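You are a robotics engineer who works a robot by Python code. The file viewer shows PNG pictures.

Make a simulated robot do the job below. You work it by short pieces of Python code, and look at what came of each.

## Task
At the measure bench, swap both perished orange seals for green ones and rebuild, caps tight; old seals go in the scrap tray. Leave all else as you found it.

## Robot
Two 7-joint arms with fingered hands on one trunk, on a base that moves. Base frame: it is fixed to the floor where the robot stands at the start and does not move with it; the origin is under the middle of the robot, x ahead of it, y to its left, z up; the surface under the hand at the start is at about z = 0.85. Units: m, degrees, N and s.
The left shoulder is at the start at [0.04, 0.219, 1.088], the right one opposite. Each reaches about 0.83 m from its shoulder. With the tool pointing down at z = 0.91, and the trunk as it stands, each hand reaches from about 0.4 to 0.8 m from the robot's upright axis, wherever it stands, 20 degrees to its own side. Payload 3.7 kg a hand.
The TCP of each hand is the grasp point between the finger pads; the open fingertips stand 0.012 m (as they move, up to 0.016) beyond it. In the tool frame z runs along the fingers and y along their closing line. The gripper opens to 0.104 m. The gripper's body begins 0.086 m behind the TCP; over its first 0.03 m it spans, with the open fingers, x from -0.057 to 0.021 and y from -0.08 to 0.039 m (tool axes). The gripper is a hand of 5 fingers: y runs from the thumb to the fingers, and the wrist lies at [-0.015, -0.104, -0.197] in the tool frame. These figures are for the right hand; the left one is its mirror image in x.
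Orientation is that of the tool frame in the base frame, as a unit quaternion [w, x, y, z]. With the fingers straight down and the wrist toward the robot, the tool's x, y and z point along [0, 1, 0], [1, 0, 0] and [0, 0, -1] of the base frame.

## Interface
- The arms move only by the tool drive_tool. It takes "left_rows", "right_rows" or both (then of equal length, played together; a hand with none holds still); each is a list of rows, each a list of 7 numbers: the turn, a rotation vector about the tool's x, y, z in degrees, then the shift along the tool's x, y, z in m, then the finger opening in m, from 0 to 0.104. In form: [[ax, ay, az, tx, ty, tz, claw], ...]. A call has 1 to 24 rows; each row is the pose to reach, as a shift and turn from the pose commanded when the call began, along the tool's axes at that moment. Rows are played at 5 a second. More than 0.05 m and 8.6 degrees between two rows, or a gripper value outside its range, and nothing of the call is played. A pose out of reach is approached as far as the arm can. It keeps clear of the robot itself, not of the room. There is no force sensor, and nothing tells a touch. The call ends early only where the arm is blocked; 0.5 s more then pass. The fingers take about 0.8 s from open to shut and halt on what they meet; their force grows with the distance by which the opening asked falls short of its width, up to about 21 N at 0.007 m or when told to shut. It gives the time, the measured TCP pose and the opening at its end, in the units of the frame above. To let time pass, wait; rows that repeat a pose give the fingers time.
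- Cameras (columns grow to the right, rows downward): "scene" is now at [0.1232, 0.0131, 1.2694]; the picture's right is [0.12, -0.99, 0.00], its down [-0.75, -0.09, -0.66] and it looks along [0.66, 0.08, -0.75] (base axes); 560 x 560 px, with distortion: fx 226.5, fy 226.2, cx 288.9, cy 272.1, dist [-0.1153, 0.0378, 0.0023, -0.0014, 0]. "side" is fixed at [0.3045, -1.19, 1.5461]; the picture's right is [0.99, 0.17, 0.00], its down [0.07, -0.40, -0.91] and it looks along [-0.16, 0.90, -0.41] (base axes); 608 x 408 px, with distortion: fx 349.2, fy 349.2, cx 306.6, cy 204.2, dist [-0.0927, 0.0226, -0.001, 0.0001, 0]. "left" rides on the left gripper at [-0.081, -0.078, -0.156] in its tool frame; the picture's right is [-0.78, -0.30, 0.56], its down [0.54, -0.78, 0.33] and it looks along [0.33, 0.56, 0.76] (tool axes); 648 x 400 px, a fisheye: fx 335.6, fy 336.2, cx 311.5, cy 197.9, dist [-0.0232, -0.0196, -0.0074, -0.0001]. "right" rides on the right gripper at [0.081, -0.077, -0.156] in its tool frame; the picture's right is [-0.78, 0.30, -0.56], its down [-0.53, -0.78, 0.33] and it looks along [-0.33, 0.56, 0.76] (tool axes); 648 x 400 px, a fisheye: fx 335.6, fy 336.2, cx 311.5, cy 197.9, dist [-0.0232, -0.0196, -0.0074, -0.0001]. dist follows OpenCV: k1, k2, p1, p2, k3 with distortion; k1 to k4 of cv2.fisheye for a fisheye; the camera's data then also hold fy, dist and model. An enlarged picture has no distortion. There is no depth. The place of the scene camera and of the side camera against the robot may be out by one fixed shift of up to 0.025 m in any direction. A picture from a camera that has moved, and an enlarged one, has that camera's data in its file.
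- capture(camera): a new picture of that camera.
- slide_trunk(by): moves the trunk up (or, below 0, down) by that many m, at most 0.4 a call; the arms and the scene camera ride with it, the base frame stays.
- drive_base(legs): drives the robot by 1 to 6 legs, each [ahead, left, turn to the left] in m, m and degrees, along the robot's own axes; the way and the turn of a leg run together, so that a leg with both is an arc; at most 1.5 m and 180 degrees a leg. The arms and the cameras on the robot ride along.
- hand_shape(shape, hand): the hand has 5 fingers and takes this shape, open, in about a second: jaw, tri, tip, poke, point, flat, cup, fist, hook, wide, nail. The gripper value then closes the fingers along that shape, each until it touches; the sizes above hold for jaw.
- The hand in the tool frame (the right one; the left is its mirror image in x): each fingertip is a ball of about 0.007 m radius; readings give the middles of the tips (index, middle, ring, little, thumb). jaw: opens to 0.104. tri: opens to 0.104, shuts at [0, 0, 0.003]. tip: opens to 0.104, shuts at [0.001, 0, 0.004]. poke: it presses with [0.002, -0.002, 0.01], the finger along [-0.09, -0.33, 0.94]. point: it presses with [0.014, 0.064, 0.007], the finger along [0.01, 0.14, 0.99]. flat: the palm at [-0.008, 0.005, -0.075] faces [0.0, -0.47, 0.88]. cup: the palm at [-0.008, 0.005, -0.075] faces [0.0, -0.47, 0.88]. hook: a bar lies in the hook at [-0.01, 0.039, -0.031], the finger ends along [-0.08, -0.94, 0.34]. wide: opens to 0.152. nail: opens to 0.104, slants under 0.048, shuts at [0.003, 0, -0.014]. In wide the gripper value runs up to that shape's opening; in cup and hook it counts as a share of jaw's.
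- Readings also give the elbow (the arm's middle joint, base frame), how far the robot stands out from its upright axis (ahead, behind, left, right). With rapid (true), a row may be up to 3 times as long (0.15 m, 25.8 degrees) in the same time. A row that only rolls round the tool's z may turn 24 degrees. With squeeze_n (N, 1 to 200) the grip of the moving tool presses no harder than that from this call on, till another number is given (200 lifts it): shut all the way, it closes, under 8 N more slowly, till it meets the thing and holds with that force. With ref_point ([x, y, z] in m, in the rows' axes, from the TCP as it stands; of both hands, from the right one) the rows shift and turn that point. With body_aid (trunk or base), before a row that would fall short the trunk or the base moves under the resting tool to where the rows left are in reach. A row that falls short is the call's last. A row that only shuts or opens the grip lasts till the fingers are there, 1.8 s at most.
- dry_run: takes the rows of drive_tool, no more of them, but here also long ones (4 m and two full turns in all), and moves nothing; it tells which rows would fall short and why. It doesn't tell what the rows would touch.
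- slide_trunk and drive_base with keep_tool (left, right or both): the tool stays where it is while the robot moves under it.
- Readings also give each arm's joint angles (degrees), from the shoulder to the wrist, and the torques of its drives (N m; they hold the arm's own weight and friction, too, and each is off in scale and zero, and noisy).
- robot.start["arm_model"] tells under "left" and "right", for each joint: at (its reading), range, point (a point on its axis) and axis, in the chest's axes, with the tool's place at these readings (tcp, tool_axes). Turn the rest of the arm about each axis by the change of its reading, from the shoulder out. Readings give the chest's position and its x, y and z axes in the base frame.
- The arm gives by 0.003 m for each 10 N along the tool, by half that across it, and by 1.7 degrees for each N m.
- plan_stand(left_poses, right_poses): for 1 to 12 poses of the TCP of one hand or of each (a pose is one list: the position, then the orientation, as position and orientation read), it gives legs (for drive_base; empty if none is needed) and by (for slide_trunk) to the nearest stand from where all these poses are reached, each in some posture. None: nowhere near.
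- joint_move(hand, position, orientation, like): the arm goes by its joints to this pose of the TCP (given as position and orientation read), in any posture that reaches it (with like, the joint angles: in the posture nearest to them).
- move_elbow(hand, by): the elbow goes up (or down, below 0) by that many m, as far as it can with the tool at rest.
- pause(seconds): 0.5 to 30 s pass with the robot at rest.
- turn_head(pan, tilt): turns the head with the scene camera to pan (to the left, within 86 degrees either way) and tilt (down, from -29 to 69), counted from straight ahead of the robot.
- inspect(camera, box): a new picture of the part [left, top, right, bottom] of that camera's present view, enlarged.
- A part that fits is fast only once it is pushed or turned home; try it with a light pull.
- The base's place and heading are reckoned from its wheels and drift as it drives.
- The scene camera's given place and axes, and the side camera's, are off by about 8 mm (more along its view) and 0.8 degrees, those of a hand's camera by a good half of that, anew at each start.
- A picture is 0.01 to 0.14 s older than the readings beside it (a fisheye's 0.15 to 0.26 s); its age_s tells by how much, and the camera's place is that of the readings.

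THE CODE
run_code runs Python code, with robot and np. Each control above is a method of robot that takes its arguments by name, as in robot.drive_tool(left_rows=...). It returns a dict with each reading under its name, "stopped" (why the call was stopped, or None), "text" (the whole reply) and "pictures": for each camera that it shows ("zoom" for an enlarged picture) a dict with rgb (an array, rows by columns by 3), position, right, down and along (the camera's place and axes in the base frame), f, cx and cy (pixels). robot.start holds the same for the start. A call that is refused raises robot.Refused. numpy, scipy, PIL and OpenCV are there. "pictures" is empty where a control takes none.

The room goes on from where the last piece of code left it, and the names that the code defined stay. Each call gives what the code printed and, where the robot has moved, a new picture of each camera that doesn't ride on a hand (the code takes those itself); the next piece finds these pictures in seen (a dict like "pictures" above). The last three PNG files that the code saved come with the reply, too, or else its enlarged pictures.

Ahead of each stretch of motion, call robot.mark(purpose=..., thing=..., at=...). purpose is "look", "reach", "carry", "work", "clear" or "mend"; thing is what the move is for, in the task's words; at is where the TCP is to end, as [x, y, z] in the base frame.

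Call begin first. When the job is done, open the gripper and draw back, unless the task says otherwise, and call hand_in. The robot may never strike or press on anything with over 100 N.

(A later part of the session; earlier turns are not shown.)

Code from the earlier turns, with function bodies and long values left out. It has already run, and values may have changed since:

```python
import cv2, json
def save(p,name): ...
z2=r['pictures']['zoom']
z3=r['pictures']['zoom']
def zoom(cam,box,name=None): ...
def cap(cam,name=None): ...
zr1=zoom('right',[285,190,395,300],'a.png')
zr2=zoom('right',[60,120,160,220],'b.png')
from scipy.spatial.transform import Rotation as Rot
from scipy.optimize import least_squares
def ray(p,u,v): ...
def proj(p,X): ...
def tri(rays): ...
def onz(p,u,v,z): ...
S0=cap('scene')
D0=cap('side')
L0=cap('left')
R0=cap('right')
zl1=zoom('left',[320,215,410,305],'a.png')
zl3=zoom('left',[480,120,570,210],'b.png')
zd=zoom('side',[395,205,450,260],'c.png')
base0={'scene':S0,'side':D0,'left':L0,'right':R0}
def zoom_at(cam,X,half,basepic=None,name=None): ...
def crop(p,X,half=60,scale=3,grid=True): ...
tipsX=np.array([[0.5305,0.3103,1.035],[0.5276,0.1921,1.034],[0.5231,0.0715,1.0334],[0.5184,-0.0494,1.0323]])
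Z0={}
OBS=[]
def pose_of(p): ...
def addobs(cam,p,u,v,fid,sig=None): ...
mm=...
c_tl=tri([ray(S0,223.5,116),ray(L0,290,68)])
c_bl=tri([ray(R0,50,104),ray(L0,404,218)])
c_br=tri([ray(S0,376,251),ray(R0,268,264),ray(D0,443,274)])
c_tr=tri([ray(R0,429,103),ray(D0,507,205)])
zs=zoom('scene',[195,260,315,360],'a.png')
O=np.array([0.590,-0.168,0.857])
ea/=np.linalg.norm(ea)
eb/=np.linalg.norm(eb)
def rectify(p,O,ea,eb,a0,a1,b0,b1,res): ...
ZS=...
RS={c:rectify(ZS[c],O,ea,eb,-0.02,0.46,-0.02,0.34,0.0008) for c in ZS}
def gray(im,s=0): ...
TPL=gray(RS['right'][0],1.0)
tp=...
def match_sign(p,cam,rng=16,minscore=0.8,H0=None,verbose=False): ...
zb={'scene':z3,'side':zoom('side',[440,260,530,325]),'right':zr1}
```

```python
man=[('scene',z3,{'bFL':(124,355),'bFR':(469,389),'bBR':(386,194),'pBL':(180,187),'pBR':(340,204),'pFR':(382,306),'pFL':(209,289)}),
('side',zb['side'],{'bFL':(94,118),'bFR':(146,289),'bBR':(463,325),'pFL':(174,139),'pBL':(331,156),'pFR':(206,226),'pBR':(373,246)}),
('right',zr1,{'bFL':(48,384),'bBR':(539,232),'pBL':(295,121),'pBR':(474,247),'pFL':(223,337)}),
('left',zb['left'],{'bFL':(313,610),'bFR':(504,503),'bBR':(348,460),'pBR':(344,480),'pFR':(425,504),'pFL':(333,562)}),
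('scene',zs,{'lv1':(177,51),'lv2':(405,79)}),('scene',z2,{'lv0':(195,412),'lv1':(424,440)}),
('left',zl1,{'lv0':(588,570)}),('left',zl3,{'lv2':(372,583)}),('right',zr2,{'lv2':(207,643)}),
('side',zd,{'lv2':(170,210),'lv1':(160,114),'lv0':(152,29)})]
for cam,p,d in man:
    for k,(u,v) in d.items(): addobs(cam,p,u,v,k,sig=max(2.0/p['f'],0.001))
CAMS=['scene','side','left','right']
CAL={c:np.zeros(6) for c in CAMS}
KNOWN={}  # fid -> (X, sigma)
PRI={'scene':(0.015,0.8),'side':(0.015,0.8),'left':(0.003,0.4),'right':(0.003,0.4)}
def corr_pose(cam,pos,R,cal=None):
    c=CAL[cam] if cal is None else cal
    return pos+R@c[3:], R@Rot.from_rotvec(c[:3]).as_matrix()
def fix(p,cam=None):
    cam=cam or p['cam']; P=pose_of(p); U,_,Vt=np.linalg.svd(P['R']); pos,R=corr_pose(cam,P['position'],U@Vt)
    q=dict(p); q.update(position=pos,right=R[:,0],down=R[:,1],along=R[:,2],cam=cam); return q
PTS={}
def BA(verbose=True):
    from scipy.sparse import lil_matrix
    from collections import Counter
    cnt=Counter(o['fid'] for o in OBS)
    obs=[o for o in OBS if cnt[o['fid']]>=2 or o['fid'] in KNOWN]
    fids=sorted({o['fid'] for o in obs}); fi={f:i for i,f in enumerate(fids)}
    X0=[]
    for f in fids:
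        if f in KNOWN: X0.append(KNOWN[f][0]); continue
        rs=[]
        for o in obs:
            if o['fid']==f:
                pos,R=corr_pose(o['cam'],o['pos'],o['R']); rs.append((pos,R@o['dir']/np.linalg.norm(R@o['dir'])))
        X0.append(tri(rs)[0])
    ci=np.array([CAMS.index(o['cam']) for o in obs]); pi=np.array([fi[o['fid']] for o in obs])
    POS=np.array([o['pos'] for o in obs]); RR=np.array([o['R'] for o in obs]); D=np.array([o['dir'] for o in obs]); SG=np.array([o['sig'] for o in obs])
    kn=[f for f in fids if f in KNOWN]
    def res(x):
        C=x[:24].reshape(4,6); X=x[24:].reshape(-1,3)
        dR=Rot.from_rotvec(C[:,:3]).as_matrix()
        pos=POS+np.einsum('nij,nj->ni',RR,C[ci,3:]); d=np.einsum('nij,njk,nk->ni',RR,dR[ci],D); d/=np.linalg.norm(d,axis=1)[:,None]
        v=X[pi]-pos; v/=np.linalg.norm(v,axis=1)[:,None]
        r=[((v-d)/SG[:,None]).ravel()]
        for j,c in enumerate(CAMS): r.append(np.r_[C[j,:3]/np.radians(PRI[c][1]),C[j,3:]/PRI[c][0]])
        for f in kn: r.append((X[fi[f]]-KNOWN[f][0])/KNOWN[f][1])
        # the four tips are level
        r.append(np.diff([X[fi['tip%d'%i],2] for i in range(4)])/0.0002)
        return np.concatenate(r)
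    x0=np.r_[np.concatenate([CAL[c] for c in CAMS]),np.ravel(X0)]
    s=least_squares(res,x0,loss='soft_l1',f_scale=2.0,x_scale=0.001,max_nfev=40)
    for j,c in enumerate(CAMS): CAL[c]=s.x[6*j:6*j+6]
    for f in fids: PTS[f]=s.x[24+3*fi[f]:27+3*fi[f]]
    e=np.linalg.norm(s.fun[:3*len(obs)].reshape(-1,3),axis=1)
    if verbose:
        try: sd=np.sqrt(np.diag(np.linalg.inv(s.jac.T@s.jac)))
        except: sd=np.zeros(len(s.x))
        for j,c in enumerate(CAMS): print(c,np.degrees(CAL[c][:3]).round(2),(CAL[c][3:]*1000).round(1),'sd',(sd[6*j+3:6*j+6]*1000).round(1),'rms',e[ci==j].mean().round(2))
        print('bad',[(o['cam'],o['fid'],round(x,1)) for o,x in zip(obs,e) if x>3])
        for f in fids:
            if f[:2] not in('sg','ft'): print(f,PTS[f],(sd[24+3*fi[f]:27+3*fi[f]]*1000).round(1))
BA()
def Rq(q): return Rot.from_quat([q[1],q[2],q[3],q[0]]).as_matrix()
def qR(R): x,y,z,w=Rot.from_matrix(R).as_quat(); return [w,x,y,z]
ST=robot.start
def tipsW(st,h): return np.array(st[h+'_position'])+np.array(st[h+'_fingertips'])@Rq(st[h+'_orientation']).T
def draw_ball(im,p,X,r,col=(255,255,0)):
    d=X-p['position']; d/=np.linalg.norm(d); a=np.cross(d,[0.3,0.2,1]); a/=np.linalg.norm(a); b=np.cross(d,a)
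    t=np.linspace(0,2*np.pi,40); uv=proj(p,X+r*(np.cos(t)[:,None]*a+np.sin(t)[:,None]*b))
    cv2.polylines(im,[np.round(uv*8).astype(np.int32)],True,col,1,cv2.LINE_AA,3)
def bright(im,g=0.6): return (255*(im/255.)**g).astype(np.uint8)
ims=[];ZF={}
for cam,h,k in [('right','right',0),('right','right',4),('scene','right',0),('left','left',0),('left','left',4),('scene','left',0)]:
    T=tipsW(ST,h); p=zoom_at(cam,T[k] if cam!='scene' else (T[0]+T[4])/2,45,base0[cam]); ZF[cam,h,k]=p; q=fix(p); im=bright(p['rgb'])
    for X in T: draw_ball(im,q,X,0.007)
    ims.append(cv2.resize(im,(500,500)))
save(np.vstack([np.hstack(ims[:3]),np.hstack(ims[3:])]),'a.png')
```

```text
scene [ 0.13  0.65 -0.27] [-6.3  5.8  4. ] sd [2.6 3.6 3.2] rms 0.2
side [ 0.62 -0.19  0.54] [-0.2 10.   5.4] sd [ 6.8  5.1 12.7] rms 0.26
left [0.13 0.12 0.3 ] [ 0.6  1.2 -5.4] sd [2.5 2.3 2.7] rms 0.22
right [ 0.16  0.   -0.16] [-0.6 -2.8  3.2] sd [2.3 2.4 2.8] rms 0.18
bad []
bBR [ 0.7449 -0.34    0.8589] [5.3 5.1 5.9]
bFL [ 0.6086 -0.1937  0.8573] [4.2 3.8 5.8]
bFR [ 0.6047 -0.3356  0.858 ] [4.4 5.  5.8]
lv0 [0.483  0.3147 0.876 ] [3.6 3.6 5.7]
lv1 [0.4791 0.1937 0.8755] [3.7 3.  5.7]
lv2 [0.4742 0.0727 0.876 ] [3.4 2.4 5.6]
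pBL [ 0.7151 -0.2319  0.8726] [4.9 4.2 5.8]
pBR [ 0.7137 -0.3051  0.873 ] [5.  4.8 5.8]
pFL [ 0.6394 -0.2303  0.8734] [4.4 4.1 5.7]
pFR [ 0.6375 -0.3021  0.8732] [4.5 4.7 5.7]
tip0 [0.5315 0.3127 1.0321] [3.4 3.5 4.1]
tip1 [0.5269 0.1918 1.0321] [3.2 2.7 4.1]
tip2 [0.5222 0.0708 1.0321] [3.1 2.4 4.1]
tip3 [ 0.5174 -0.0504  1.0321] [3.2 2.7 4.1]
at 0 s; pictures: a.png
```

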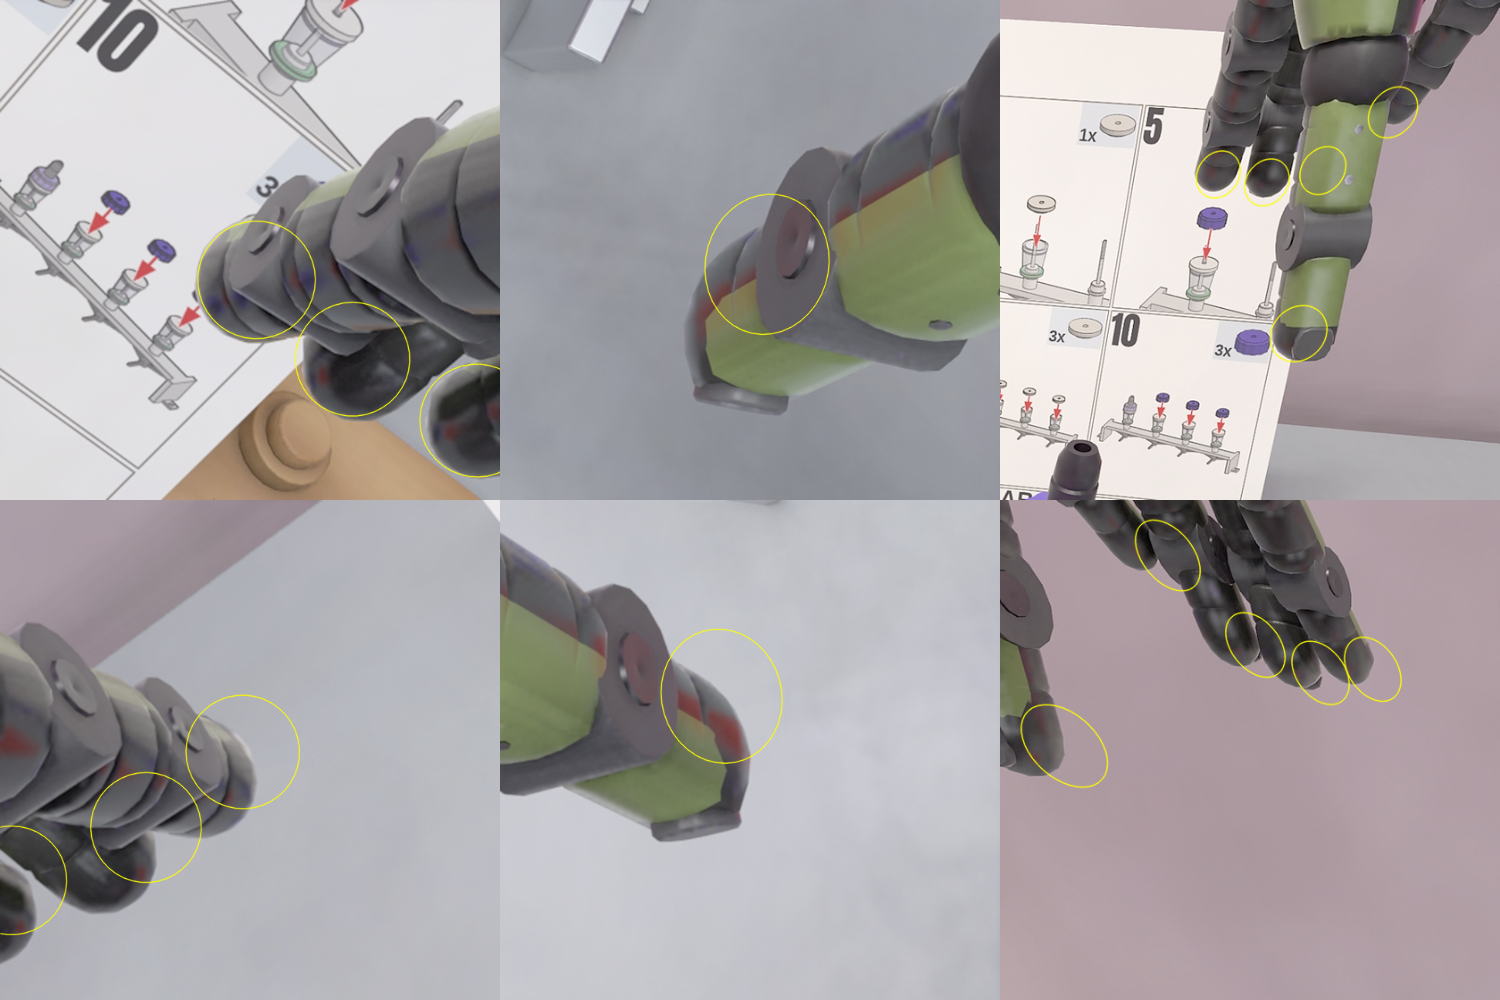

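```python
nom=np.array([[0.0057,0.0585,0.003],[-0.0112,0.0587,0.0042],[-0.0285,0.0595,-0.0005]])
for h in ('left','right'):
    n=nom*([-1,1,1] if h=='left' else [1,1,1]); T=np.array(ST[h+'_position'])+n@Rq(ST[h+'_orientation']).T
    for k in range(3): KNOWN['ft%s%d'%(h,k)]=(T[k],0.001)
def ao(key,k,x,y,s):
    p=ZF[key]; sc=p['rgb'].shape[0]/500; addobs(key[0],p,x*sc,y*sc,'ft%s%d'%(key[1],k),sig=s)
ao(('right','right',0),0,252,282,0.003);ao(('right','right',0),1,359,363,0.003);ao(('right','right',0),2,483,420,0.004)
ao(('left','left',0),0,197,281,0.003);ao(('left','left',0),1,100,357,0.003)
ao(('scene','right',0),0,218,171,0.002);ao(('scene','right',0),1,269,175,0.002);ao(('scene','left',0),0,347,155,0.003)
BA()
def draw_circ(im,p,C,r,col=(255,255,0),n=None):
    t=np.linspace(0,2*np.pi,72)
    if n is None: a,b=np.array([1.,0,0]),np.array([0,1.,0])
    else: a=np.cross([0,1.,0],n);a/=np.linalg.norm(a);b=np.cross(n,a)
    uv=proj(p,np.array(C)+r*(np.cos(t)[:,None]*a+np.sin(t)[:,None]*b))
    cv2.polylines(im,[np.round(uv*8).astype(np.int32)],True,col,1,cv2.LINE_AA,3)
# rectify onto vertical plane through an axis, facing the camera
def elev(p,C,z0,z1,half=0.04,res=0.0002,grid=True,g=0.7):
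    d=np.array(C)-p['position']; d[2]=0; d/=np.linalg.norm(d); a=np.cross([0,0,1.],d)
    im,_=rectify(p,np.array([C[0],C[1],0]),a,np.array([0,0,1.]),-half,half,z0,z1,res); im=bright(im,g)
    if grid:
        for z in np.arange(np.ceil(z0*100)/100,z1,0.01):
            y=int(round((z1-z)/res)); cv2.line(im,(0,y),(25,y),(255,0,0),1); cv2.putText(im,'%.2f'%z,(0,y-2),0,0.35,(255,0,0),1)
        x=int(round(half/res)); im[::6,x]=(255,0,0)
    return im
pA=fix(zoom_at('scene',PTS['tip2']-[0,0,0.06],38,S0)); pB=fix(zoom_at('side',PTS['tip3']-[0,0,0.06],26,D0)); pC=fix(zoom_at('scene',PTS['tip0']-[0,0,0.06],38,S0))
save(np.hstack([elev(pA,PTS['tip2'],0.88,1.04),elev(pB,PTS['tip3'],0.88,1.04),elev(pC,PTS['tip0'],0.88,1.04)]),'a.png')
```

```text
scene [ 0.16  0.68 -0.24] [-4.1  3.6 11. ] sd [1.7 1.8 1.6] rms 0.21
side [ 0.62 -0.15  0.53] [ 5.4 11.8 17.1] sd [4.7 3.3 5.7] rms 0.26
left [0.15 0.11 0.32] [ 4.7 -2.1 -0.7] sd [1.1 1.1 1.2] rms 0.22
right [ 0.16  0.02 -0.13] [-0.6 -3.5  8.5] sd [0.9 0.9 1.1] rms 0.18
bad []
bBR [ 0.7448 -0.3382  0.8595] [2.5 2.2 2.4]
bFL [ 0.61   -0.1933  0.8579] [2.  1.5 2.2]
bFR [ 0.6061 -0.3337  0.8585] [2.2 2.2 2.3]
lv0 [0.486  0.3099 0.8764] [1.9 1.4 2.4]
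lv1 [0.4821 0.1902 0.8759] [2.1 1.4 2.5]
lv2 [0.4772 0.0705 0.8764] [1.6 0.9 2.2]
pBL [ 0.7155 -0.2312  0.8731] [2.3 1.7 2.3]
pBR [ 0.714  -0.3036  0.8734] [2.3 2.  2.3]
pFL [ 0.6405 -0.2295  0.8738] [2.1 1.6 2.2]
pFR [ 0.6386 -0.3006  0.8736] [2.2 2.  2.2]
tip0 [0.534  0.3079 1.0309] [1.4 1.1 1.3]
tip1 [0.5293 0.1883 1.0309] [1.2 0.8 1.3]
tip2 [0.5246 0.0685 1.0309] [1.1 0.6 1.3]
tip3 [ 0.5199 -0.0514  1.0309] [1.1 0.8 1.3]
at 0 s; pictures: a.png
```

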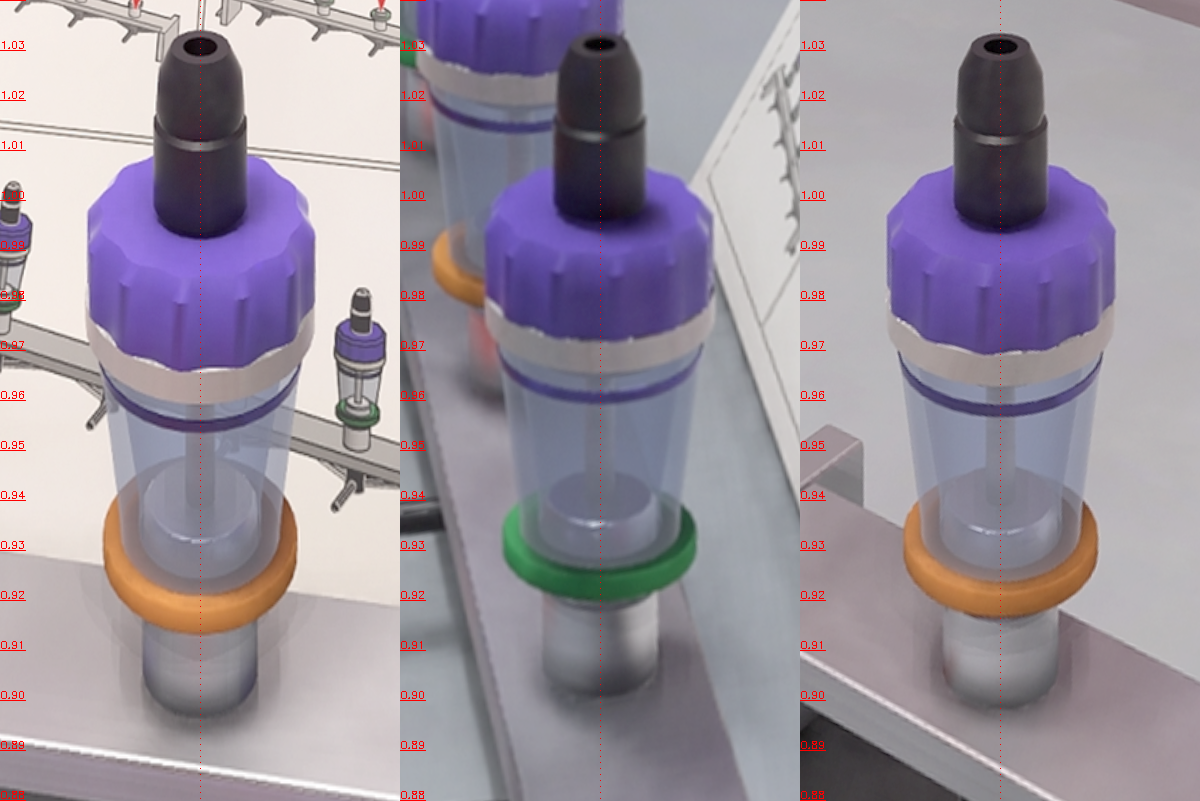

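```python
for c in zb: zb[c]['cam']=c
print('ring2',tri([ray(fix(zb['scene']),330,261),ray(fix(zb['side']),290,241),ray(fix(zb['right']),406,333),ray(fix(zb['left']),366,504)]))
print('ring1',tri([ray(fix(zb['scene']),210,291),ray(fix(zb['side']),176,142),ray(fix(zb['right']),221,338),ray(fix(zb['left']),333,562)]))
r2=tri([ray(fix(zb['scene']),330,261),ray(fix(zb['side']),290,241),ray(fix(zb['right']),406,333)])[0]
r1=tri([ray(fix(zb['scene']),210,291),ray(fix(zb['side']),176,142),ray(fix(zb['right']),221,338)])[0]
pS=fix(zoom_at('scene',(r1+r2)/2,30,S0)); pD=fix(zoom_at('side',(r1+r2)/2,30,D0)); pR=fix(zoom_at('right',(r1+r2)/2,40,R0))
save(np.vstack([np.hstack([elev(p,C,0.84,0.90,half=0.05) for p in (pS,pD,pR)]) for C in (r1,r2)]),'a.png')
pS_t=fix(zs,'scene')
print('table from rack foot',[ (z,onz(fix(zoom('scene',[150,215,200,265]),'scene'),182,461,z)) for z in (0.85,)])
for u,v in [(178,121),(484,178),(425,428),(55,345)]: print(onz(pS_t,u,v,0.872))
def topview(p,x0,x1,y0,y1,z,res=0.001):
    return rectify(p,np.array([0,0,z]),np.array([0,1.,0]),np.array([1.,0,0]),y0,y1,x0,x1,res)[0]
im=topview(fix(S0,'scene'),0.2,0.9,-0.5,0.7,0.85)
for x in np.arange(0.2,0.9,0.1): cv2.line(im,(0,int((0.9-x)*1000)),(1200,int((0.9-x)*1000)),(255,255,0),1); cv2.putText(im,'%.1f'%x,(0,int((0.9-x)*1000)),0,0.5,(255,255,0))
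for y in np.arange(-0.5,0.7,0.1): cv2.line(im,(int((0.7-y)*1000),0),(int((0.7-y)*1000),700),(255,255,0),1); cv2.putText(im,'%.1f'%y,(int((0.7-y)*1000),15),0,0.5,(255,255,0))
save(im,'b.png')
```

```text
ring2 (array([ 0.6804, -0.2941,  0.8648]), [0.00045585279191536935, 0.0003377355346120353, 0.0004370363199189331, 0.0007958921580117781])
ring1 (array([ 0.641 , -0.2301,  0.8722]), [0.0003088182828240326, 0.000704822441633376, 0.0001464652998652756, 0.0007472165043156754])
table from rack foot [(0.85, array([0.4998, 0.3817, 0.85  ]))]
[0.4391 0.1782 0.872 ]
[0.4226 0.0254 0.872 ]
[0.2971 0.038  0.872 ]
[0.3144 0.1944 0.872 ]
at 0 s; pictures: a.png, b.png
```

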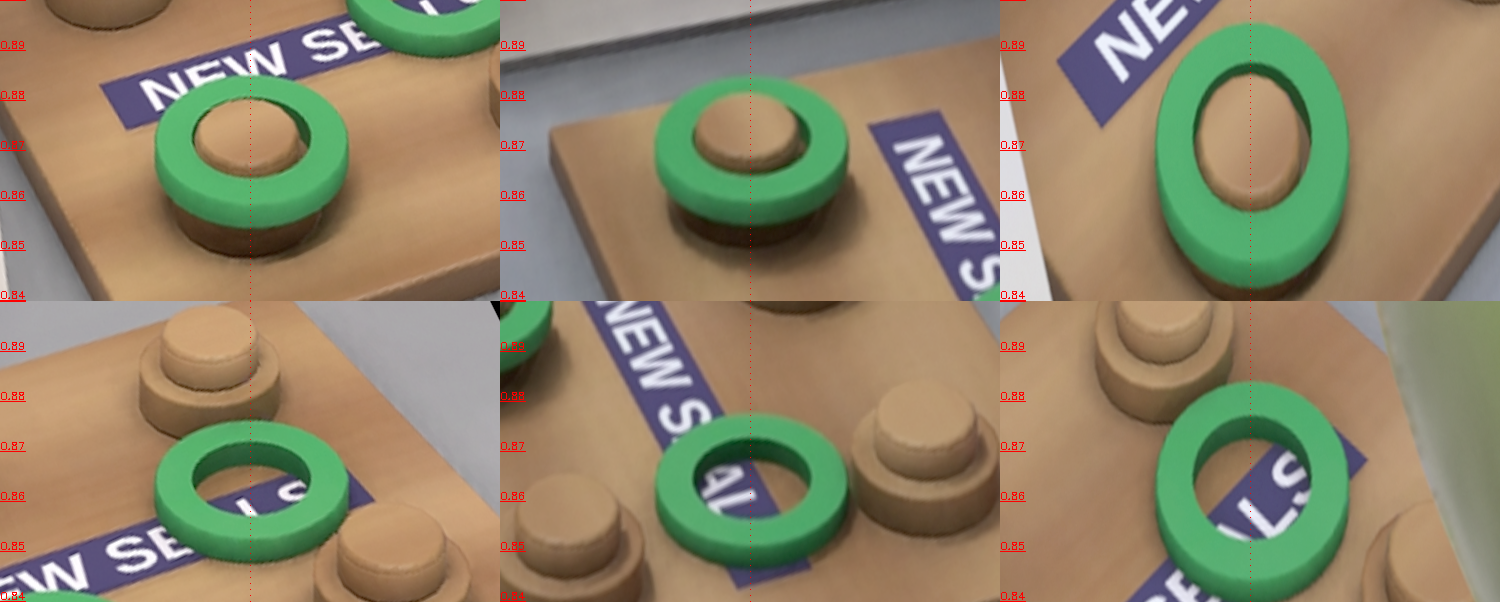

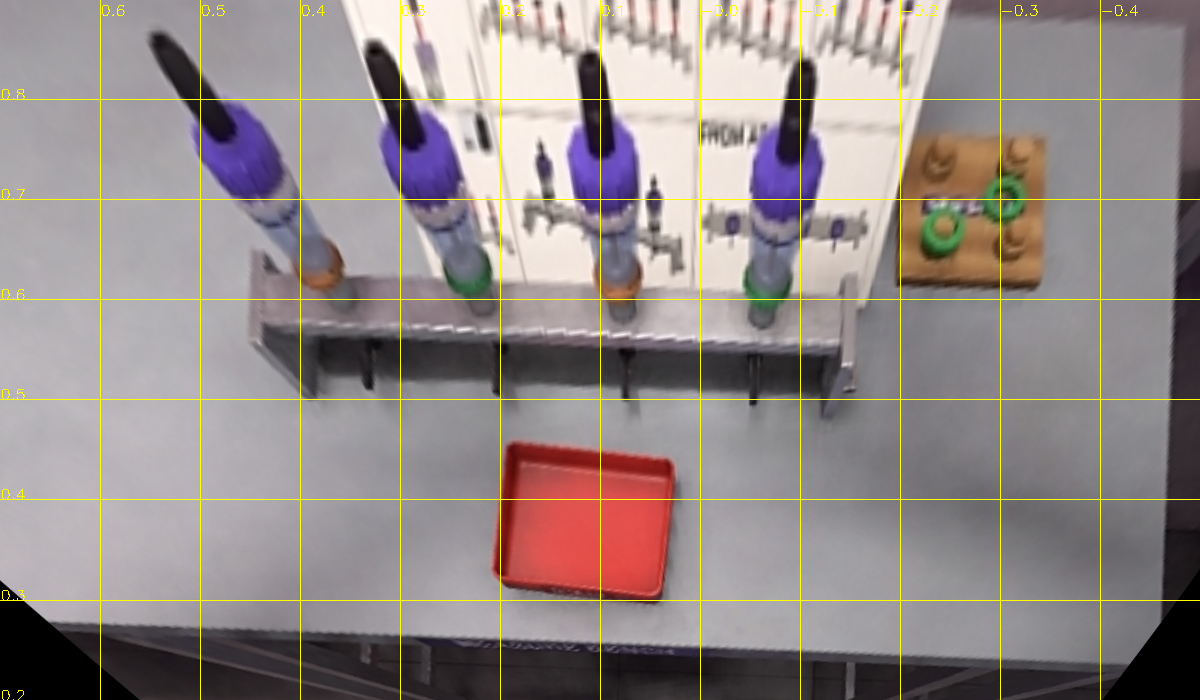

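```python
AM=robot.start['arm_model']
def fk(h,q,st=None,full=False):
    st=st or ST; m=AM[h]; R=np.eye(3); t=np.zeros(3); pts=[]
    for i in range(7):
        a=np.array(m['axis'][i]); a/=np.linalg.norm(a); p=np.array(m['point'][i]); pts.append(R@p+t)
        Ri=Rot.from_rotvec(a*np.radians(q[i]-m['at'][i])).as_matrix()
        t=R@(p-Ri@p)+t; R=R@Ri
    C=np.array(st['chest axes']).T; c=np.array(st['chest position'])
    P=C@(R@np.array(m['tcp'])+t)+c; Rt=C@R@np.array(m['tool_axes']).T
    return (P,Rt,[C@p+c for p in pts]) if full else (P,Rt)
print(fk('right',ST['right_joint angles']))
R_DOWN=np.array([[0,1,0],[1,0,0],[0,0,-1.]]).T
def RZ(d): return Rot.from_euler('z',d,degrees=True).as_matrix()
def Rd(yaw,tx=0,ty=0): return RZ(yaw)@R_DOWN@Rot.from_rotvec([tx,ty,0],degrees=True).as_matrix()
def ik(h,P,R,q0,st=None):
    lo,hi=np.array(AM[h]['range']).T
    def f(q):
        p,r=fk(h,q,st); return np.r_[(p-P)*1000,Rot.from_matrix(R.T@r).as_rotvec(degrees=True)*3,(q-q0)*0.01]
    s=least_squares(f,np.clip(q0,lo+3,hi-3),bounds=(lo+2,hi-2),max_nfev=60)
    return s.x,np.linalg.norm(s.fun[:6])
CMD={h:[np.array(ST[h+'_position'],float),Rq(ST[h+'_orientation']),0.104] for h in('left','right')}
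def torows(h,poses):
    P0,R0_,_=CMD[h]
    return [[*map(float,Rot.from_matrix(R0_.T@R).as_rotvec(degrees=True)),*map(float,R0_.T@(np.array(P)-P0)),float(g)] for P,R,g in poses]
def dry(h,poses):
    r=robot.dry_run(**{h+'_rows':torows(h,poses)}); return r['text']
A=np.r_[PTS['tip0'][:2],0]; Cc=np.r_[PTS['tip2'][:2],0]
up=np.array([0,0,1.])
for h,X in(('right',Cc),('left',A),('left',Cc),('right',A)):
    for sg in(1,-1):
        print(h,X,sg,dry(h,[(X+up*1.06,Rd(0),0.06),(X+up*0.995,Rd(0),0.06)]+[(X+up*0.995,Rd(sg*a),0.06) for a in range(15,180,15)]))
```

```text
(array([ 0.4819, -0.0848,  1.1271]), array([[ 0.0012,  1.    , -0.0013],
       [ 1.    , -0.0012,  0.0003],
       [ 0.0003, -0.0013, -1.    ]]))
right [0.5246 0.0685 0.    ] 1 right hand would fall short: row 7, 8, 9, 10, 11, 12, 13 (row 7: joint 7 at its end (1 is at the shoulder); short by 0.001 m and 16.0 degrees; no clear posture reaches the last pose from here; it does with the base 0.071 m ahead and 0.071 to the left; it does with the tool turned by [15.0, -26.0, 0.0] degrees about the base axes; with body_aid the robot looks for a place from which the rows are in reach)
right fingertips at the last pose, as now bent (base frame): [[0.466, 0.077, 0.994], [0.469, 0.094, 0.993], [0.474, 0.11, 0.997], [0.479, 0.124, 1.016], [0.58, 0.053, 0.994]]
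right [0.5246 0.0685 0.    ] -1 right hand would fall short: row 8, 9, 10, 11, 12, 13 (row 8: joint 2, 6 at its end (1 is at the shoulder); short by 0.0 m and 18.0 degrees; no clear posture reaches the last pose from here; it does with the base 0.2 m ahead and 0.0 to the left; with body_aid the robot looks for a place from which the rows are in reach)
right fingertips at the last pose, as now bent (base frame): [[0.469, 0.047, 0.993], [0.463, 0.063, 0.993], [0.459, 0.08, 0.997], [0.457, 0.095, 1.016], [0.58, 0.083, 0.995]]
left [0.534  0.3079 0.    ] 1 left hand would fall short: row 12, 13 (row 12: joint 3, 6 at its end (1 is at the shoulder); short by 0.002 m and 4.0 degrees; the last pose is in reach with the trunk moved by 0.05 m; with body_aid the robot looks for a place from which the rows are in reach)
left fingertips at the last pose, as now bent (base frame): [[0.479, 0.329, 0.992], [0.473, 0.313, 0.991], [0.468, 0.297, 0.995], [0.467, 0.281, 1.014], [0.59, 0.293, 0.994]]
left [0.534  0.3079 0.    ] -1 left hand would fall short: row 11, 12, 13 (row 11: joint 5, 6 at its end (1 is at the shoulder); short by 0.001 m and 4.0 degrees; no clear posture reaches the last pose from here; it does with the base 0.1 m ahead and 0.0 to the left; it does with the tool turned by [4.0, -14.0, 0.0] degrees about the base axes; with body_aid the robot looks for a place from which the rows are in reach)
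left fingertips at the last pose, as now bent (base frame): [[0.475, 0.299, 0.992], [0.479, 0.282, 0.991], [0.482, 0.266, 0.995], [0.489, 0.252, 1.014], [0.59, 0.323, 0.994]]
left [0.5246 0.0685 0.    ] 1 left hand would fall short: row 8, 9, 10, 11, 12, 13 (row 8: the arm would meet the other arm; short by 0.0 m and 13.0 degrees; no clear posture reaches the last pose from here; it does with the base 0.1 m ahead and 0.0 to the left; it does with the tool turned by [-8.0, -29.0, 0.0] degrees about the base axes; with body_aid the robot looks for a place from which the rows are in reach)
left fingertips at the last pose, as now bent (base frame): [[0.469, 0.09, 0.992], [0.463, 0.073, 0.991], [0.458, 0.057, 0.995], [0.457, 0.042, 1.014], [0.58, 0.053, 0.994]]
left [0.5246 0.0685 0.    ] -1 left hand would fall short: row 13 (row 13: joint 5, 6 at its end (1 is at the shoulder); short by 0.0 m and 11.0 degrees; the last pose is in reach with the trunk moved by 0.05 m; with body_aid the robot looks for a place from which the rows are in reach)
left fingertips at the last pose, as now bent (base frame): [[0.466, 0.06, 0.992], [0.469, 0.043, 0.991], [0.473, 0.026, 0.995], [0.479, 0.012, 1.014], [0.58, 0.084, 0.994]]
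right [0.534  0.3079 0.    ] 1 right hand would fall short: row 1, 2, 3, 4, 5, 6, 7, 8, 9, 10, 11, 12, 13 (row 1: the arm would meet the robot's body; short by 0.116 m and 0.0 degrees; no clear posture reaches the last pose from here; it does with the base 0.212 m ahead and 0.212 to the left; with body_aid the robot looks for a place from which the rows are in reach)
right fingertips at the last pose, as now bent (base frame): [[0.475, 0.317, 0.994], [0.479, 0.333, 0.993], [0.483, 0.35, 0.997], [0.489, 0.364, 1.016], [0.59, 0.292, 0.995]]
right [0.534  0.3079 0.    ] -1 right hand would fall short: row 1, 2, 3, 4, 5, 6, 7, 8, 9, 10, 11, 12, 13 (row 1: the arm would meet the robot's body; short by 0.116 m and 0.0 degrees; no clear posture reaches the last pose from here; it does with the base 0.212 m ahead and 0.212 to the left; with body_aid the robot looks for a place from which the rows are in reach)
right fingertips at the last pose, as now bent (base frame): [[0.478, 0.287, 0.994], [0.473, 0.303, 0.993], [0.468, 0.319, 0.997], [0.467, 0.334, 1.016], [0.59, 0.323, 0.995]]
at 0 s; pictures: scene, side
```

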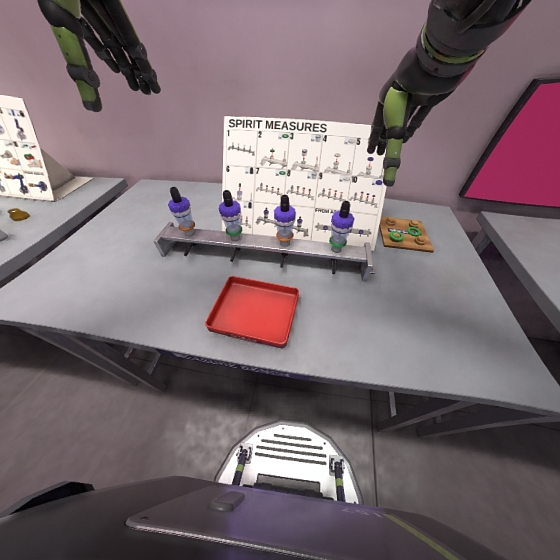

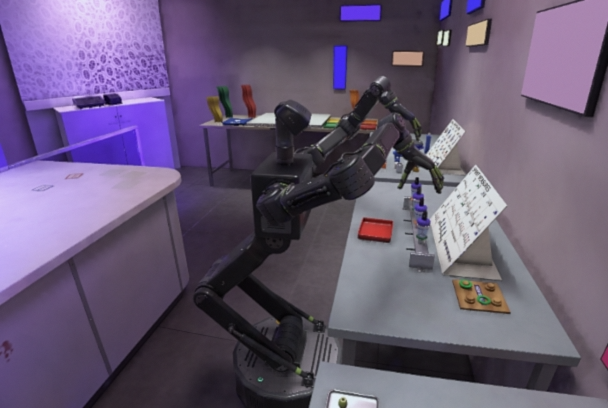

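```python
def toolview(p,st,h,res=0.0004):
    P=np.array(st[h+'_position']);R=Rq(st[h+'_orientation'])
    im,_=rectify(p,P,-R[:,1],-R[:,2],-0.1,0.16,-0.03,0.23,res); im=bright(im,0.5)
    for z in np.arange(-0.02,0.22,0.02):
        y=int((0.23-z)/res); im[y,::8]=(255,255,0); cv2.putText(im,'%.2f'%-z,(0,y),0,0.35,(255,255,0))
    im[::4,int(0.16/res)]=(255,0,0)
    return im
ims=[]
for h in('right','left'):
    p=fix(zoom_at('side',np.array(ST[h+'_position'])+[-0.03,0,0.1],40,D0)); ims.append(toolview(p,ST,h))
save(np.hstack(ims),'a.png')
pp=zoom('right',[215,35,345,165],'b.png')
pp=zoom('scene',[20,0,180,130]); save(bright(pp['rgb'],0.5),'c.png')
```

```text
at 0 s; pictures: a.png, b.png, c.png
```

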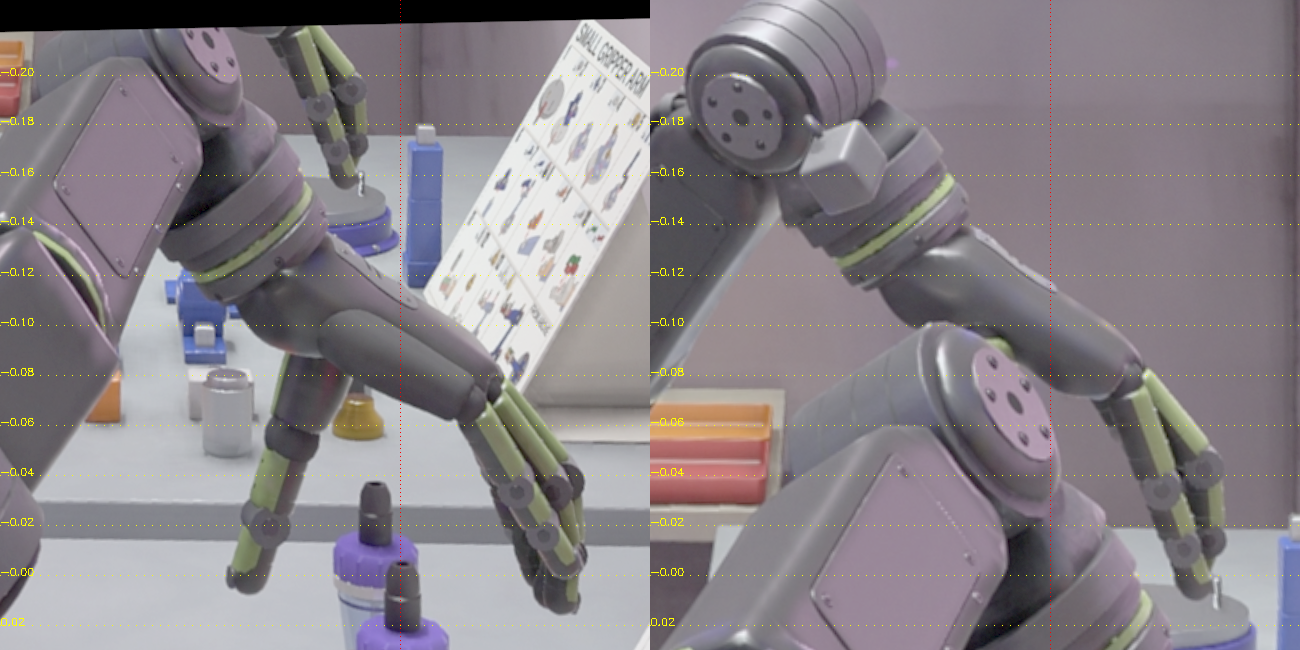

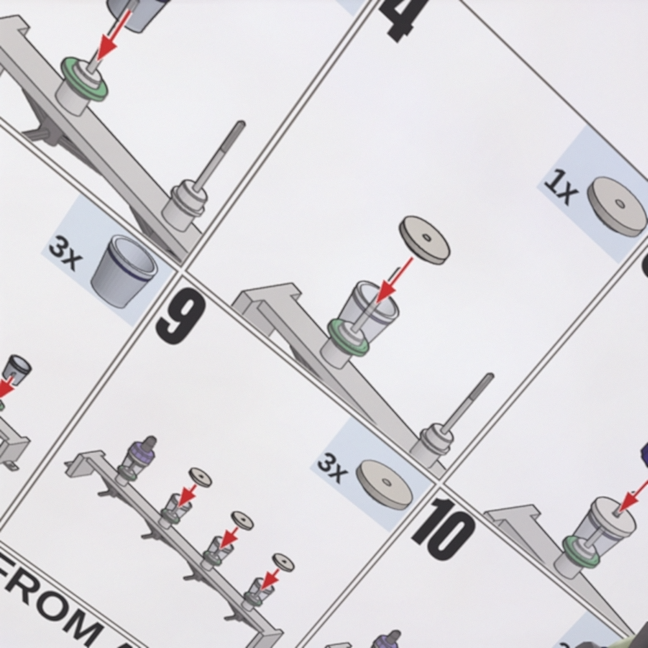

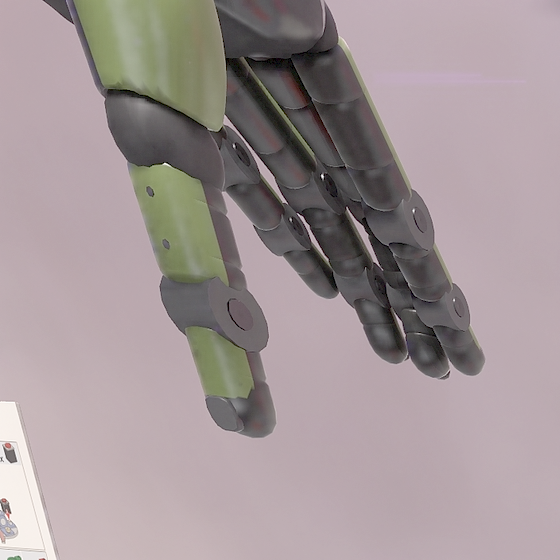

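```python
ring1=np.array([0.641,-0.2301,0.869]); ring2=np.array([0.6804,-0.2941,0.8616]); tray=np.array([0.385,0.10,0.87])
def emu(stand,P,R):
    dx,dy,th=stand; return RZ(-th)@(np.array(P)-[dx,dy,0]),RZ(-th)@R
def test(h,stand,seq):
    t=dry(h,[(*emu(stand,P,R),0.05) for P,R in seq]).split('\n')[0]; return t[:150]
for stand in [(0,0.15,0),(0.03,0.16,0),(0.05,0.17,0),(0.03,0.2,-8),(0.03,0.1,8)]:
    print(stand)
    for yaw in (20,50):
        print('  R at A',yaw,test('right',stand,[(Cc+up*1.08,Rd(yaw)),(A+up*1.05,Rd(yaw)),(A+up*0.93,Rd(yaw))]))
    print('  R ring2',test('right',stand,[(ring2+up*0.1,Rd(55)),(ring2,Rd(55))]))
    print('  R ring1',test('right',stand,[(ring1+up*0.1,Rd(20)),(ring1,Rd(20))]))
    print('  R tray',test('right',stand,[(tray+up*0.1,Rd(30)),(tray,Rd(30))]))
```

```text
(0, 0.15, 0)
  R at A 20 every row is in reach
  R at A 50 every row is in reach
  R ring2 right hand would fall short: row 1, 2 (row 1: joint 7 at its end (1 is at the shoulder); short by 0.233 m and 29.0 degrees; no clear posture reaches t
  R ring1 right hand would fall short: row 1, 2 (row 1: joint 7 at its end (1 is at the shoulder); short by 0.072 m and 5.0 degrees; another posture of the arm 
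  R tray every row is in reach
(0.03, 0.16, 0)
  R at A 20 every row is in reach
  R at A 50 every row is in reach
  R ring2 right hand would fall short: row 1, 2 (row 1: joint 7 at its end (1 is at the shoulder); short by 0.228 m and 28.0 degrees; no clear posture reaches t
  R ring1 right hand would fall short: row 1, 2 (row 1: joint 7 at its end (1 is at the shoulder); short by 0.064 m and 4.0 degrees; another posture of the arm 
  R tray every row is in reach
(0.05, 0.17, 0)
  R at A 20 every row is in reach
  R at A 50 every row is in reach
  R ring2 right hand would fall short: row 1, 2 (row 1: joint 7 at its end (1 is at the shoulder); short by 0.227 m and 28.0 degrees; no clear posture reaches t
  R ring1 right hand would fall short: row 1, 2 (row 1: joint 7 at its end (1 is at the shoulder); short by 0.062 m and 4.0 degrees; another posture of the arm 
  R tray every row is in reach
(0.03, 0.2, -8)
  R at A 20 every row is in reach
  R at A 50 right hand would fall short: row 1, 2 (row 1: joint 7 at its end (1 is at the shoulder); short by 0.005 m and 5.0 degrees; another posture of the arm 
  R ring2 right hand would fall short: row 1, 2 (row 1: joint 7 at its end (1 is at the shoulder); short by 0.235 m and 35.0 degrees; no clear posture reaches t
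  R ring1 right hand would fall short: row 1, 2 (row 1: joint 7 at its end (1 is at the shoulder); short by 0.091 m and 8.0 degrees; another posture of the arm 
  R tray every row is in reach
(0.03, 0.1, 8)
  R at A 20 every row is in reach
  R at A 50 every row is in reach
  R ring2 right hand would fall short: row 1, 2 (row 1: joint 7 at its end (1 is at the shoulder); short by 0.208 m and 22.0 degrees; another posture of the arm
  R ring1 right hand would fall short: row 1, 2 (row 1: joint 7 at its end (1 is at the shoulder); short by 0.014 m and 1.0 degrees; another posture of the arm 
  R tray every row is in reach
at 0 s; pictures: scene, side
```

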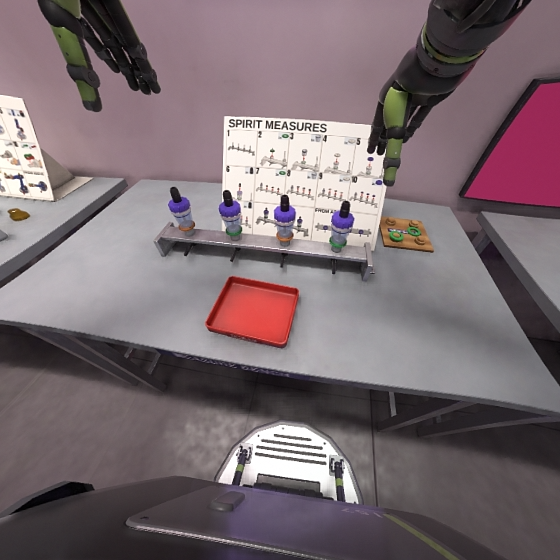

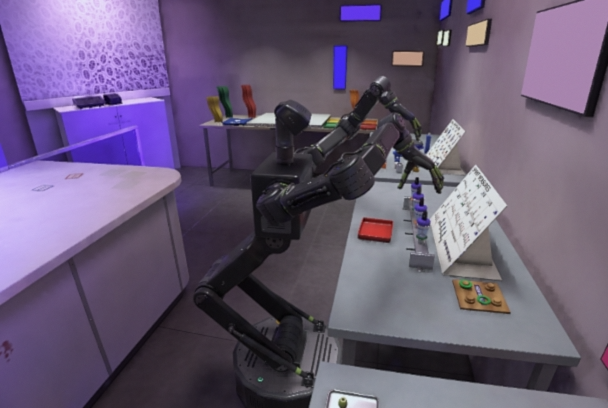

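```python
qr=np.array(ST['right_joint angles']); ql=np.array(ST['left_joint angles'])
def follow(h,q,P0,R0_,P1,R1,n=10):
    for s in np.linspace(0,1,n+1)[1:]:
        R=R0_@Rot.from_rotvec(Rot.from_matrix(R0_.T@R1).as_rotvec()*s).as_matrix()
        q,e=ik(h,P0+(P1-P0)*s,R,q)
    return q,e
for stand in [(0,0,0),(0.05,0.14,0)]:
    print(stand)
    for nm,X,yaws in(('ring1',ring1,(-20,0,20)),('ring2',ring2,(-70,0,30,55,70))):
        for y in yaws:
            P,R=emu(stand,X,Rd(y)); q,e=follow('right',qr,*CMD['right'][:2],P,R)
            print(nm,y,q.round(0),round(e,1),'|',dry('right',[(P+up*0.1,R,0.05),(P,R,0.05)]).split('\n')[0][:330])
print(robot.plan_stand(right_poses=[[*ring2,*qR(Rd(55))],[*ring1,*qR(Rd(0))],[*(A+up*0.93),*qR(Rd(20))],[*(A+up*1.04),*qR(Rd(20))]])['text'])
```

```text
(0, 0, 0)
ring1 -20 [  96.   35. -105.   78. -118.   66. -107.] 0.0 | every row is in reach
ring1 0 [  94.   40. -101.   78. -112.   55. -132.] 0.0 | every row is in reach
ring1 20 [  91.   42.  -96.   74.  -97.   49. -165.] 0.0 | every row is in reach
ring2 -70 [  92.   15. -107.   36. -112.   84.  -85.] 0.0 | every row is in reach
ring2 0 [  91.   39.  -98.   62. -103.   50. -150.] 0.0 | every row is in reach
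ring2 30 [  99.   42. -115.   69.  -90.   34. -170.] 41.0 | right hand would fall short: row 1, 2 (row 1: joint 7 at its end (1 is at the shoulder); short by 0.083 m and 7.0 degrees; another posture of the arm reaches the last pose; with body_aid the robot looks for a place from which the rows are in reach)
ring2 55 [ 113.   37. -145.   79.  -93.    9. -170.] 90.0 | right hand would fall short: row 1, 2 (row 1: joint 7 at its end (1 is at the shoulder); short by 0.148 m and 25.0 degrees; no clear posture reaches the last pose from here; it does with the base 0.1 m ahead and 0.0 to the left; it does with the tool turned by [-9.0, -12.0, 0.0] degrees about the base axes; with body_aid the rob
ring2 70 [ 112.   39. -145.   82. -107.    3. -170.] 115.3 | right hand would fall short: row 1, 2 (row 1: joint 7 at its end (1 is at the shoulder); short by 0.171 m and 37.0 degrees; no clear posture reaches the last pose from here; it does with the base 0.1 m ahead and 0.0 to the left; it does with the tool turned by [-10.0, -28.0, 0.0] degrees about the base axes; with body_aid the ro
(0.05, 0.14, 0)
ring1 -20 [  97.   57. -105.   88. -118.   60. -119.] 0.0 | every row is in reach
ring1 0 [  95.   60. -101.   85. -105.   50. -148.] 0.0 | every row is in reach
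ring1 20 [ 105.   60. -117.   84.  -90.   39. -170.] 17.7 | right hand would fall short: row 1, 2 (row 1: joint 7 at its end (1 is at the shoulder); short by 0.041 m and 3.0 degrees; another posture of the arm reaches the last pose; with body_aid the robot looks for a place from which the rows are in reach)
ring2 -70 [  95.   39. -108.   57. -116.   80.  -87.] 0.0 | every row is in reach
ring2 0 [  90.   56.  -97.   64.  -93.   48. -169.] 0.0 | every row is in reach
ring2 30 [ 115.   54. -140.   79.  -90.   22. -170.] 64.0 | right hand would fall short: row 1, 2 (row 1: joint 7 at its end (1 is at the shoulder); short by 0.144 m and 11.0 degrees; another posture of the arm reaches the last pose; with body_aid the robot looks for a place from which the rows are in reach)
ring2 55 [ 116.   56. -145.   85. -109.   11. -170.] 111.1 | right hand would fall short: row 1, 2 (row 1: joint 7 at its end (1 is at the shoulder); short by 0.206 m and 27.0 degrees; no clear posture reaches the last pose from here; it does with the base 0.1 m ahead and 0.0 to the left; it does with the tool turned by [5.0, -30.0, 0.0] degrees about the base axes; with body_aid the robo
ring2 70 [ 113.   58. -145.   85. -124.    1. -170.] 136.8 | right hand would fall short: row 1, 2 (row 1: joint 7 at its end (1 is at the shoulder); short by 0.233 m and 39.0 degrees; no clear posture reaches the last pose from here; it does with the base 0.1 m ahead and 0.0 to the left; it does with the tool turned by [-10.0, -28.0, 0.0] degrees about the base axes; with body_aid the ro
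legs: [[0.15, 0.075, 0.0], [0.0, 0.0, 15.0]]
by: 0.0
at 0 s; pictures: scene, side
```

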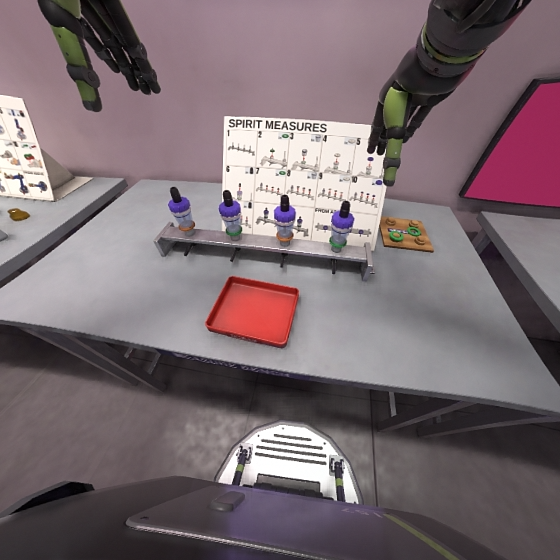

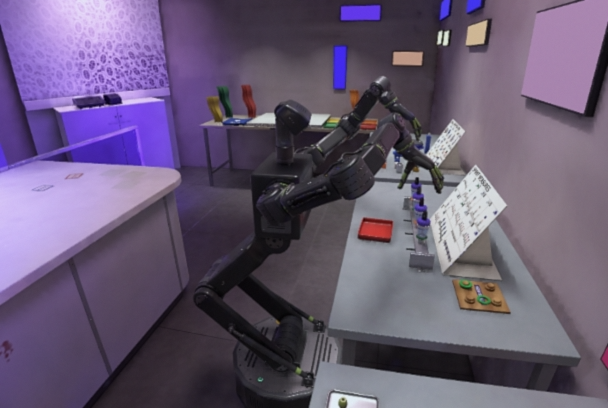

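```python
for stand in [(0,0,15),(0,0,18),(0.02,0.02,17)]:
    print('==',stand)
    for yaw in (30,55):
        print('  R at A',yaw,test('right',stand,[(Cc+up*1.08,Rd(yaw)),(A+up*1.05,Rd(yaw)),(A+up*0.93,Rd(yaw))]))
    print('  R ring1',test('right',stand,[(ring1+up*0.1,Rd(10)),(ring1,Rd(10))]))
    print('  R tray',test('right',stand,[(tray+up*0.1,Rd(45)),(tray,Rd(45))]))
    P,R=emu(stand,ring2,Rd(57)); q,e=ik('right',P,R,np.array([90,35,-95,45,-20,-45,-40.])); print('  ring2 other branch',q.round(0),e)
    for nm,X,y0 in(('A',A,-10),('C',Cc,-30)):
        for sg in (1,-1):
            t=test('left',stand,[(X+up*1.06,Rd(y0)),(X+up*0.995,Rd(y0))]+[(X+up*0.995,Rd(y0+sg*a)) for a in range(15,180,15)])
            print('  L',nm,sg,t)
    print('  L park',test('left',stand,[(np.array([0.40,0.27,1.0]),Rd(-10)),(np.array([0.40,0.27,0.86]),Rd(-10)),(np.array([0.40,0.35,0.86]),Rd(-10)),(np.array([0.40,0.35,0.86]),Rd(40)),(np.array([0.40,0.35,0.86]),Rd(-60))]))
# sign plane
SG=np.array([v for k,v in PTS.items() if k.startswith('sg')]); c=SG.mean(0); n=np.linalg.svd(SG-c)[2][2]; print(c,n,np.abs((SG-c)@n).max())
```

```text
== (0, 0, 15)
  R at A 30 every row is in reach
  R at A 55 every row is in reach
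  R ring1 every row is in reach
  R tray every row is in reach
  ring2 other branch [ 63.  49. -33.  48.  83. -82. -56.] 0.005258316200205936
  L A 1 left hand would fall short: row 12, 13 (row 12: joint 3, 6 at its end (1 is at the shoulder); short by 0.001 m and 14.0 degrees; no clear posture reac
  L A -1 left hand would fall short: row 8, 9, 10, 11, 12, 13 (row 8: joint 4 at its end (1 is at the shoulder); short by 0.001 m and 6.0 degrees; no clear pos
  L C 1 left hand would fall short: row 5, 6, 7, 8, 9, 10, 11, 12, 13 (row 5: the arm would meet the other arm; short by 0.0 m and 17.0 degrees; no clear post
  L C -1 left hand would fall short: row 8, 9, 10, 11, 12, 13 (row 8: the arm is stretched; short by 0.001 m and 5.0 degrees; no clear posture reaches the last
  L park every row is in reach
== (0, 0, 18)
  R at A 30 every row is in reach
  R at A 55 every row is in reach
  R ring1 every row is in reach
  R tray every row is in reach
  ring2 other branch [ 61.  56. -36.  52.  89. -79. -54.] 0.00592436734949606
  L A 1 left hand would fall short: row 11, 12, 13 (row 11: joint 6 at its end (1 is at the shoulder); short by 0.0 m and 5.0 degrees; no clear posture reache
  L A -1 left hand would fall short: row 8, 9, 10, 11, 12, 13 (row 8: the arm is stretched; short by 0.0 m and 14.0 degrees; no clear posture reaches the last 
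  L C 1 left hand would fall short: row 3, 4, 5, 6, 7, 8, 9, 10, 11, 12, 13 (row 3: the arm would meet the other arm; short by 0.0 m and 6.0 degrees; no clear
  L C -1 left hand would fall short: row 8, 9, 10, 11, 12, 13 (row 8: the arm is stretched; short by 0.001 m and 12.0 degrees; no clear posture reaches the las
  L park every row is in reach
== (0.02, 0.02, 17)
  R at A 30 every row is in reach
  R at A 55 every row is in reach
  R ring1 every row is in reach
  R tray every row is in reach
  ring2 other branch [ 57.  59. -33.  56.  90. -80. -54.] 0.03615385297391885
  L A 1 left hand would fall short: row 12, 13 (row 12: joint 3, 6 at its end (1 is at the shoulder); short by 0.002 m and 8.0 degrees; no clear posture reach
  L A -1 left hand would fall short: row 9, 10, 11, 12, 13 (row 9: joint 6 at its end (1 is at the shoulder); short by 0.001 m and 10.0 degrees; no clear postu
  L C 1 left hand would fall short: row 2, 3, 4, 5, 6, 7, 8, 9, 10, 11, 12, 13 (row 2: the arm would meet the other arm; short by 0.065 m and 0.0 degrees; no 
  L C -1 left hand would fall short: row 2, 3, 4, 8, 9, 10, 11, 12, 13 (row 2: the arm would meet the other arm; short by 0.065 m and 0.0 degrees; no clear pos
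  L park every row is in reach
[0.6737 0.0477 0.9991] [ 0.865  -0.0377 -0.5004] 0.00013351812879425714
at 0 s; pictures: scene, side
```

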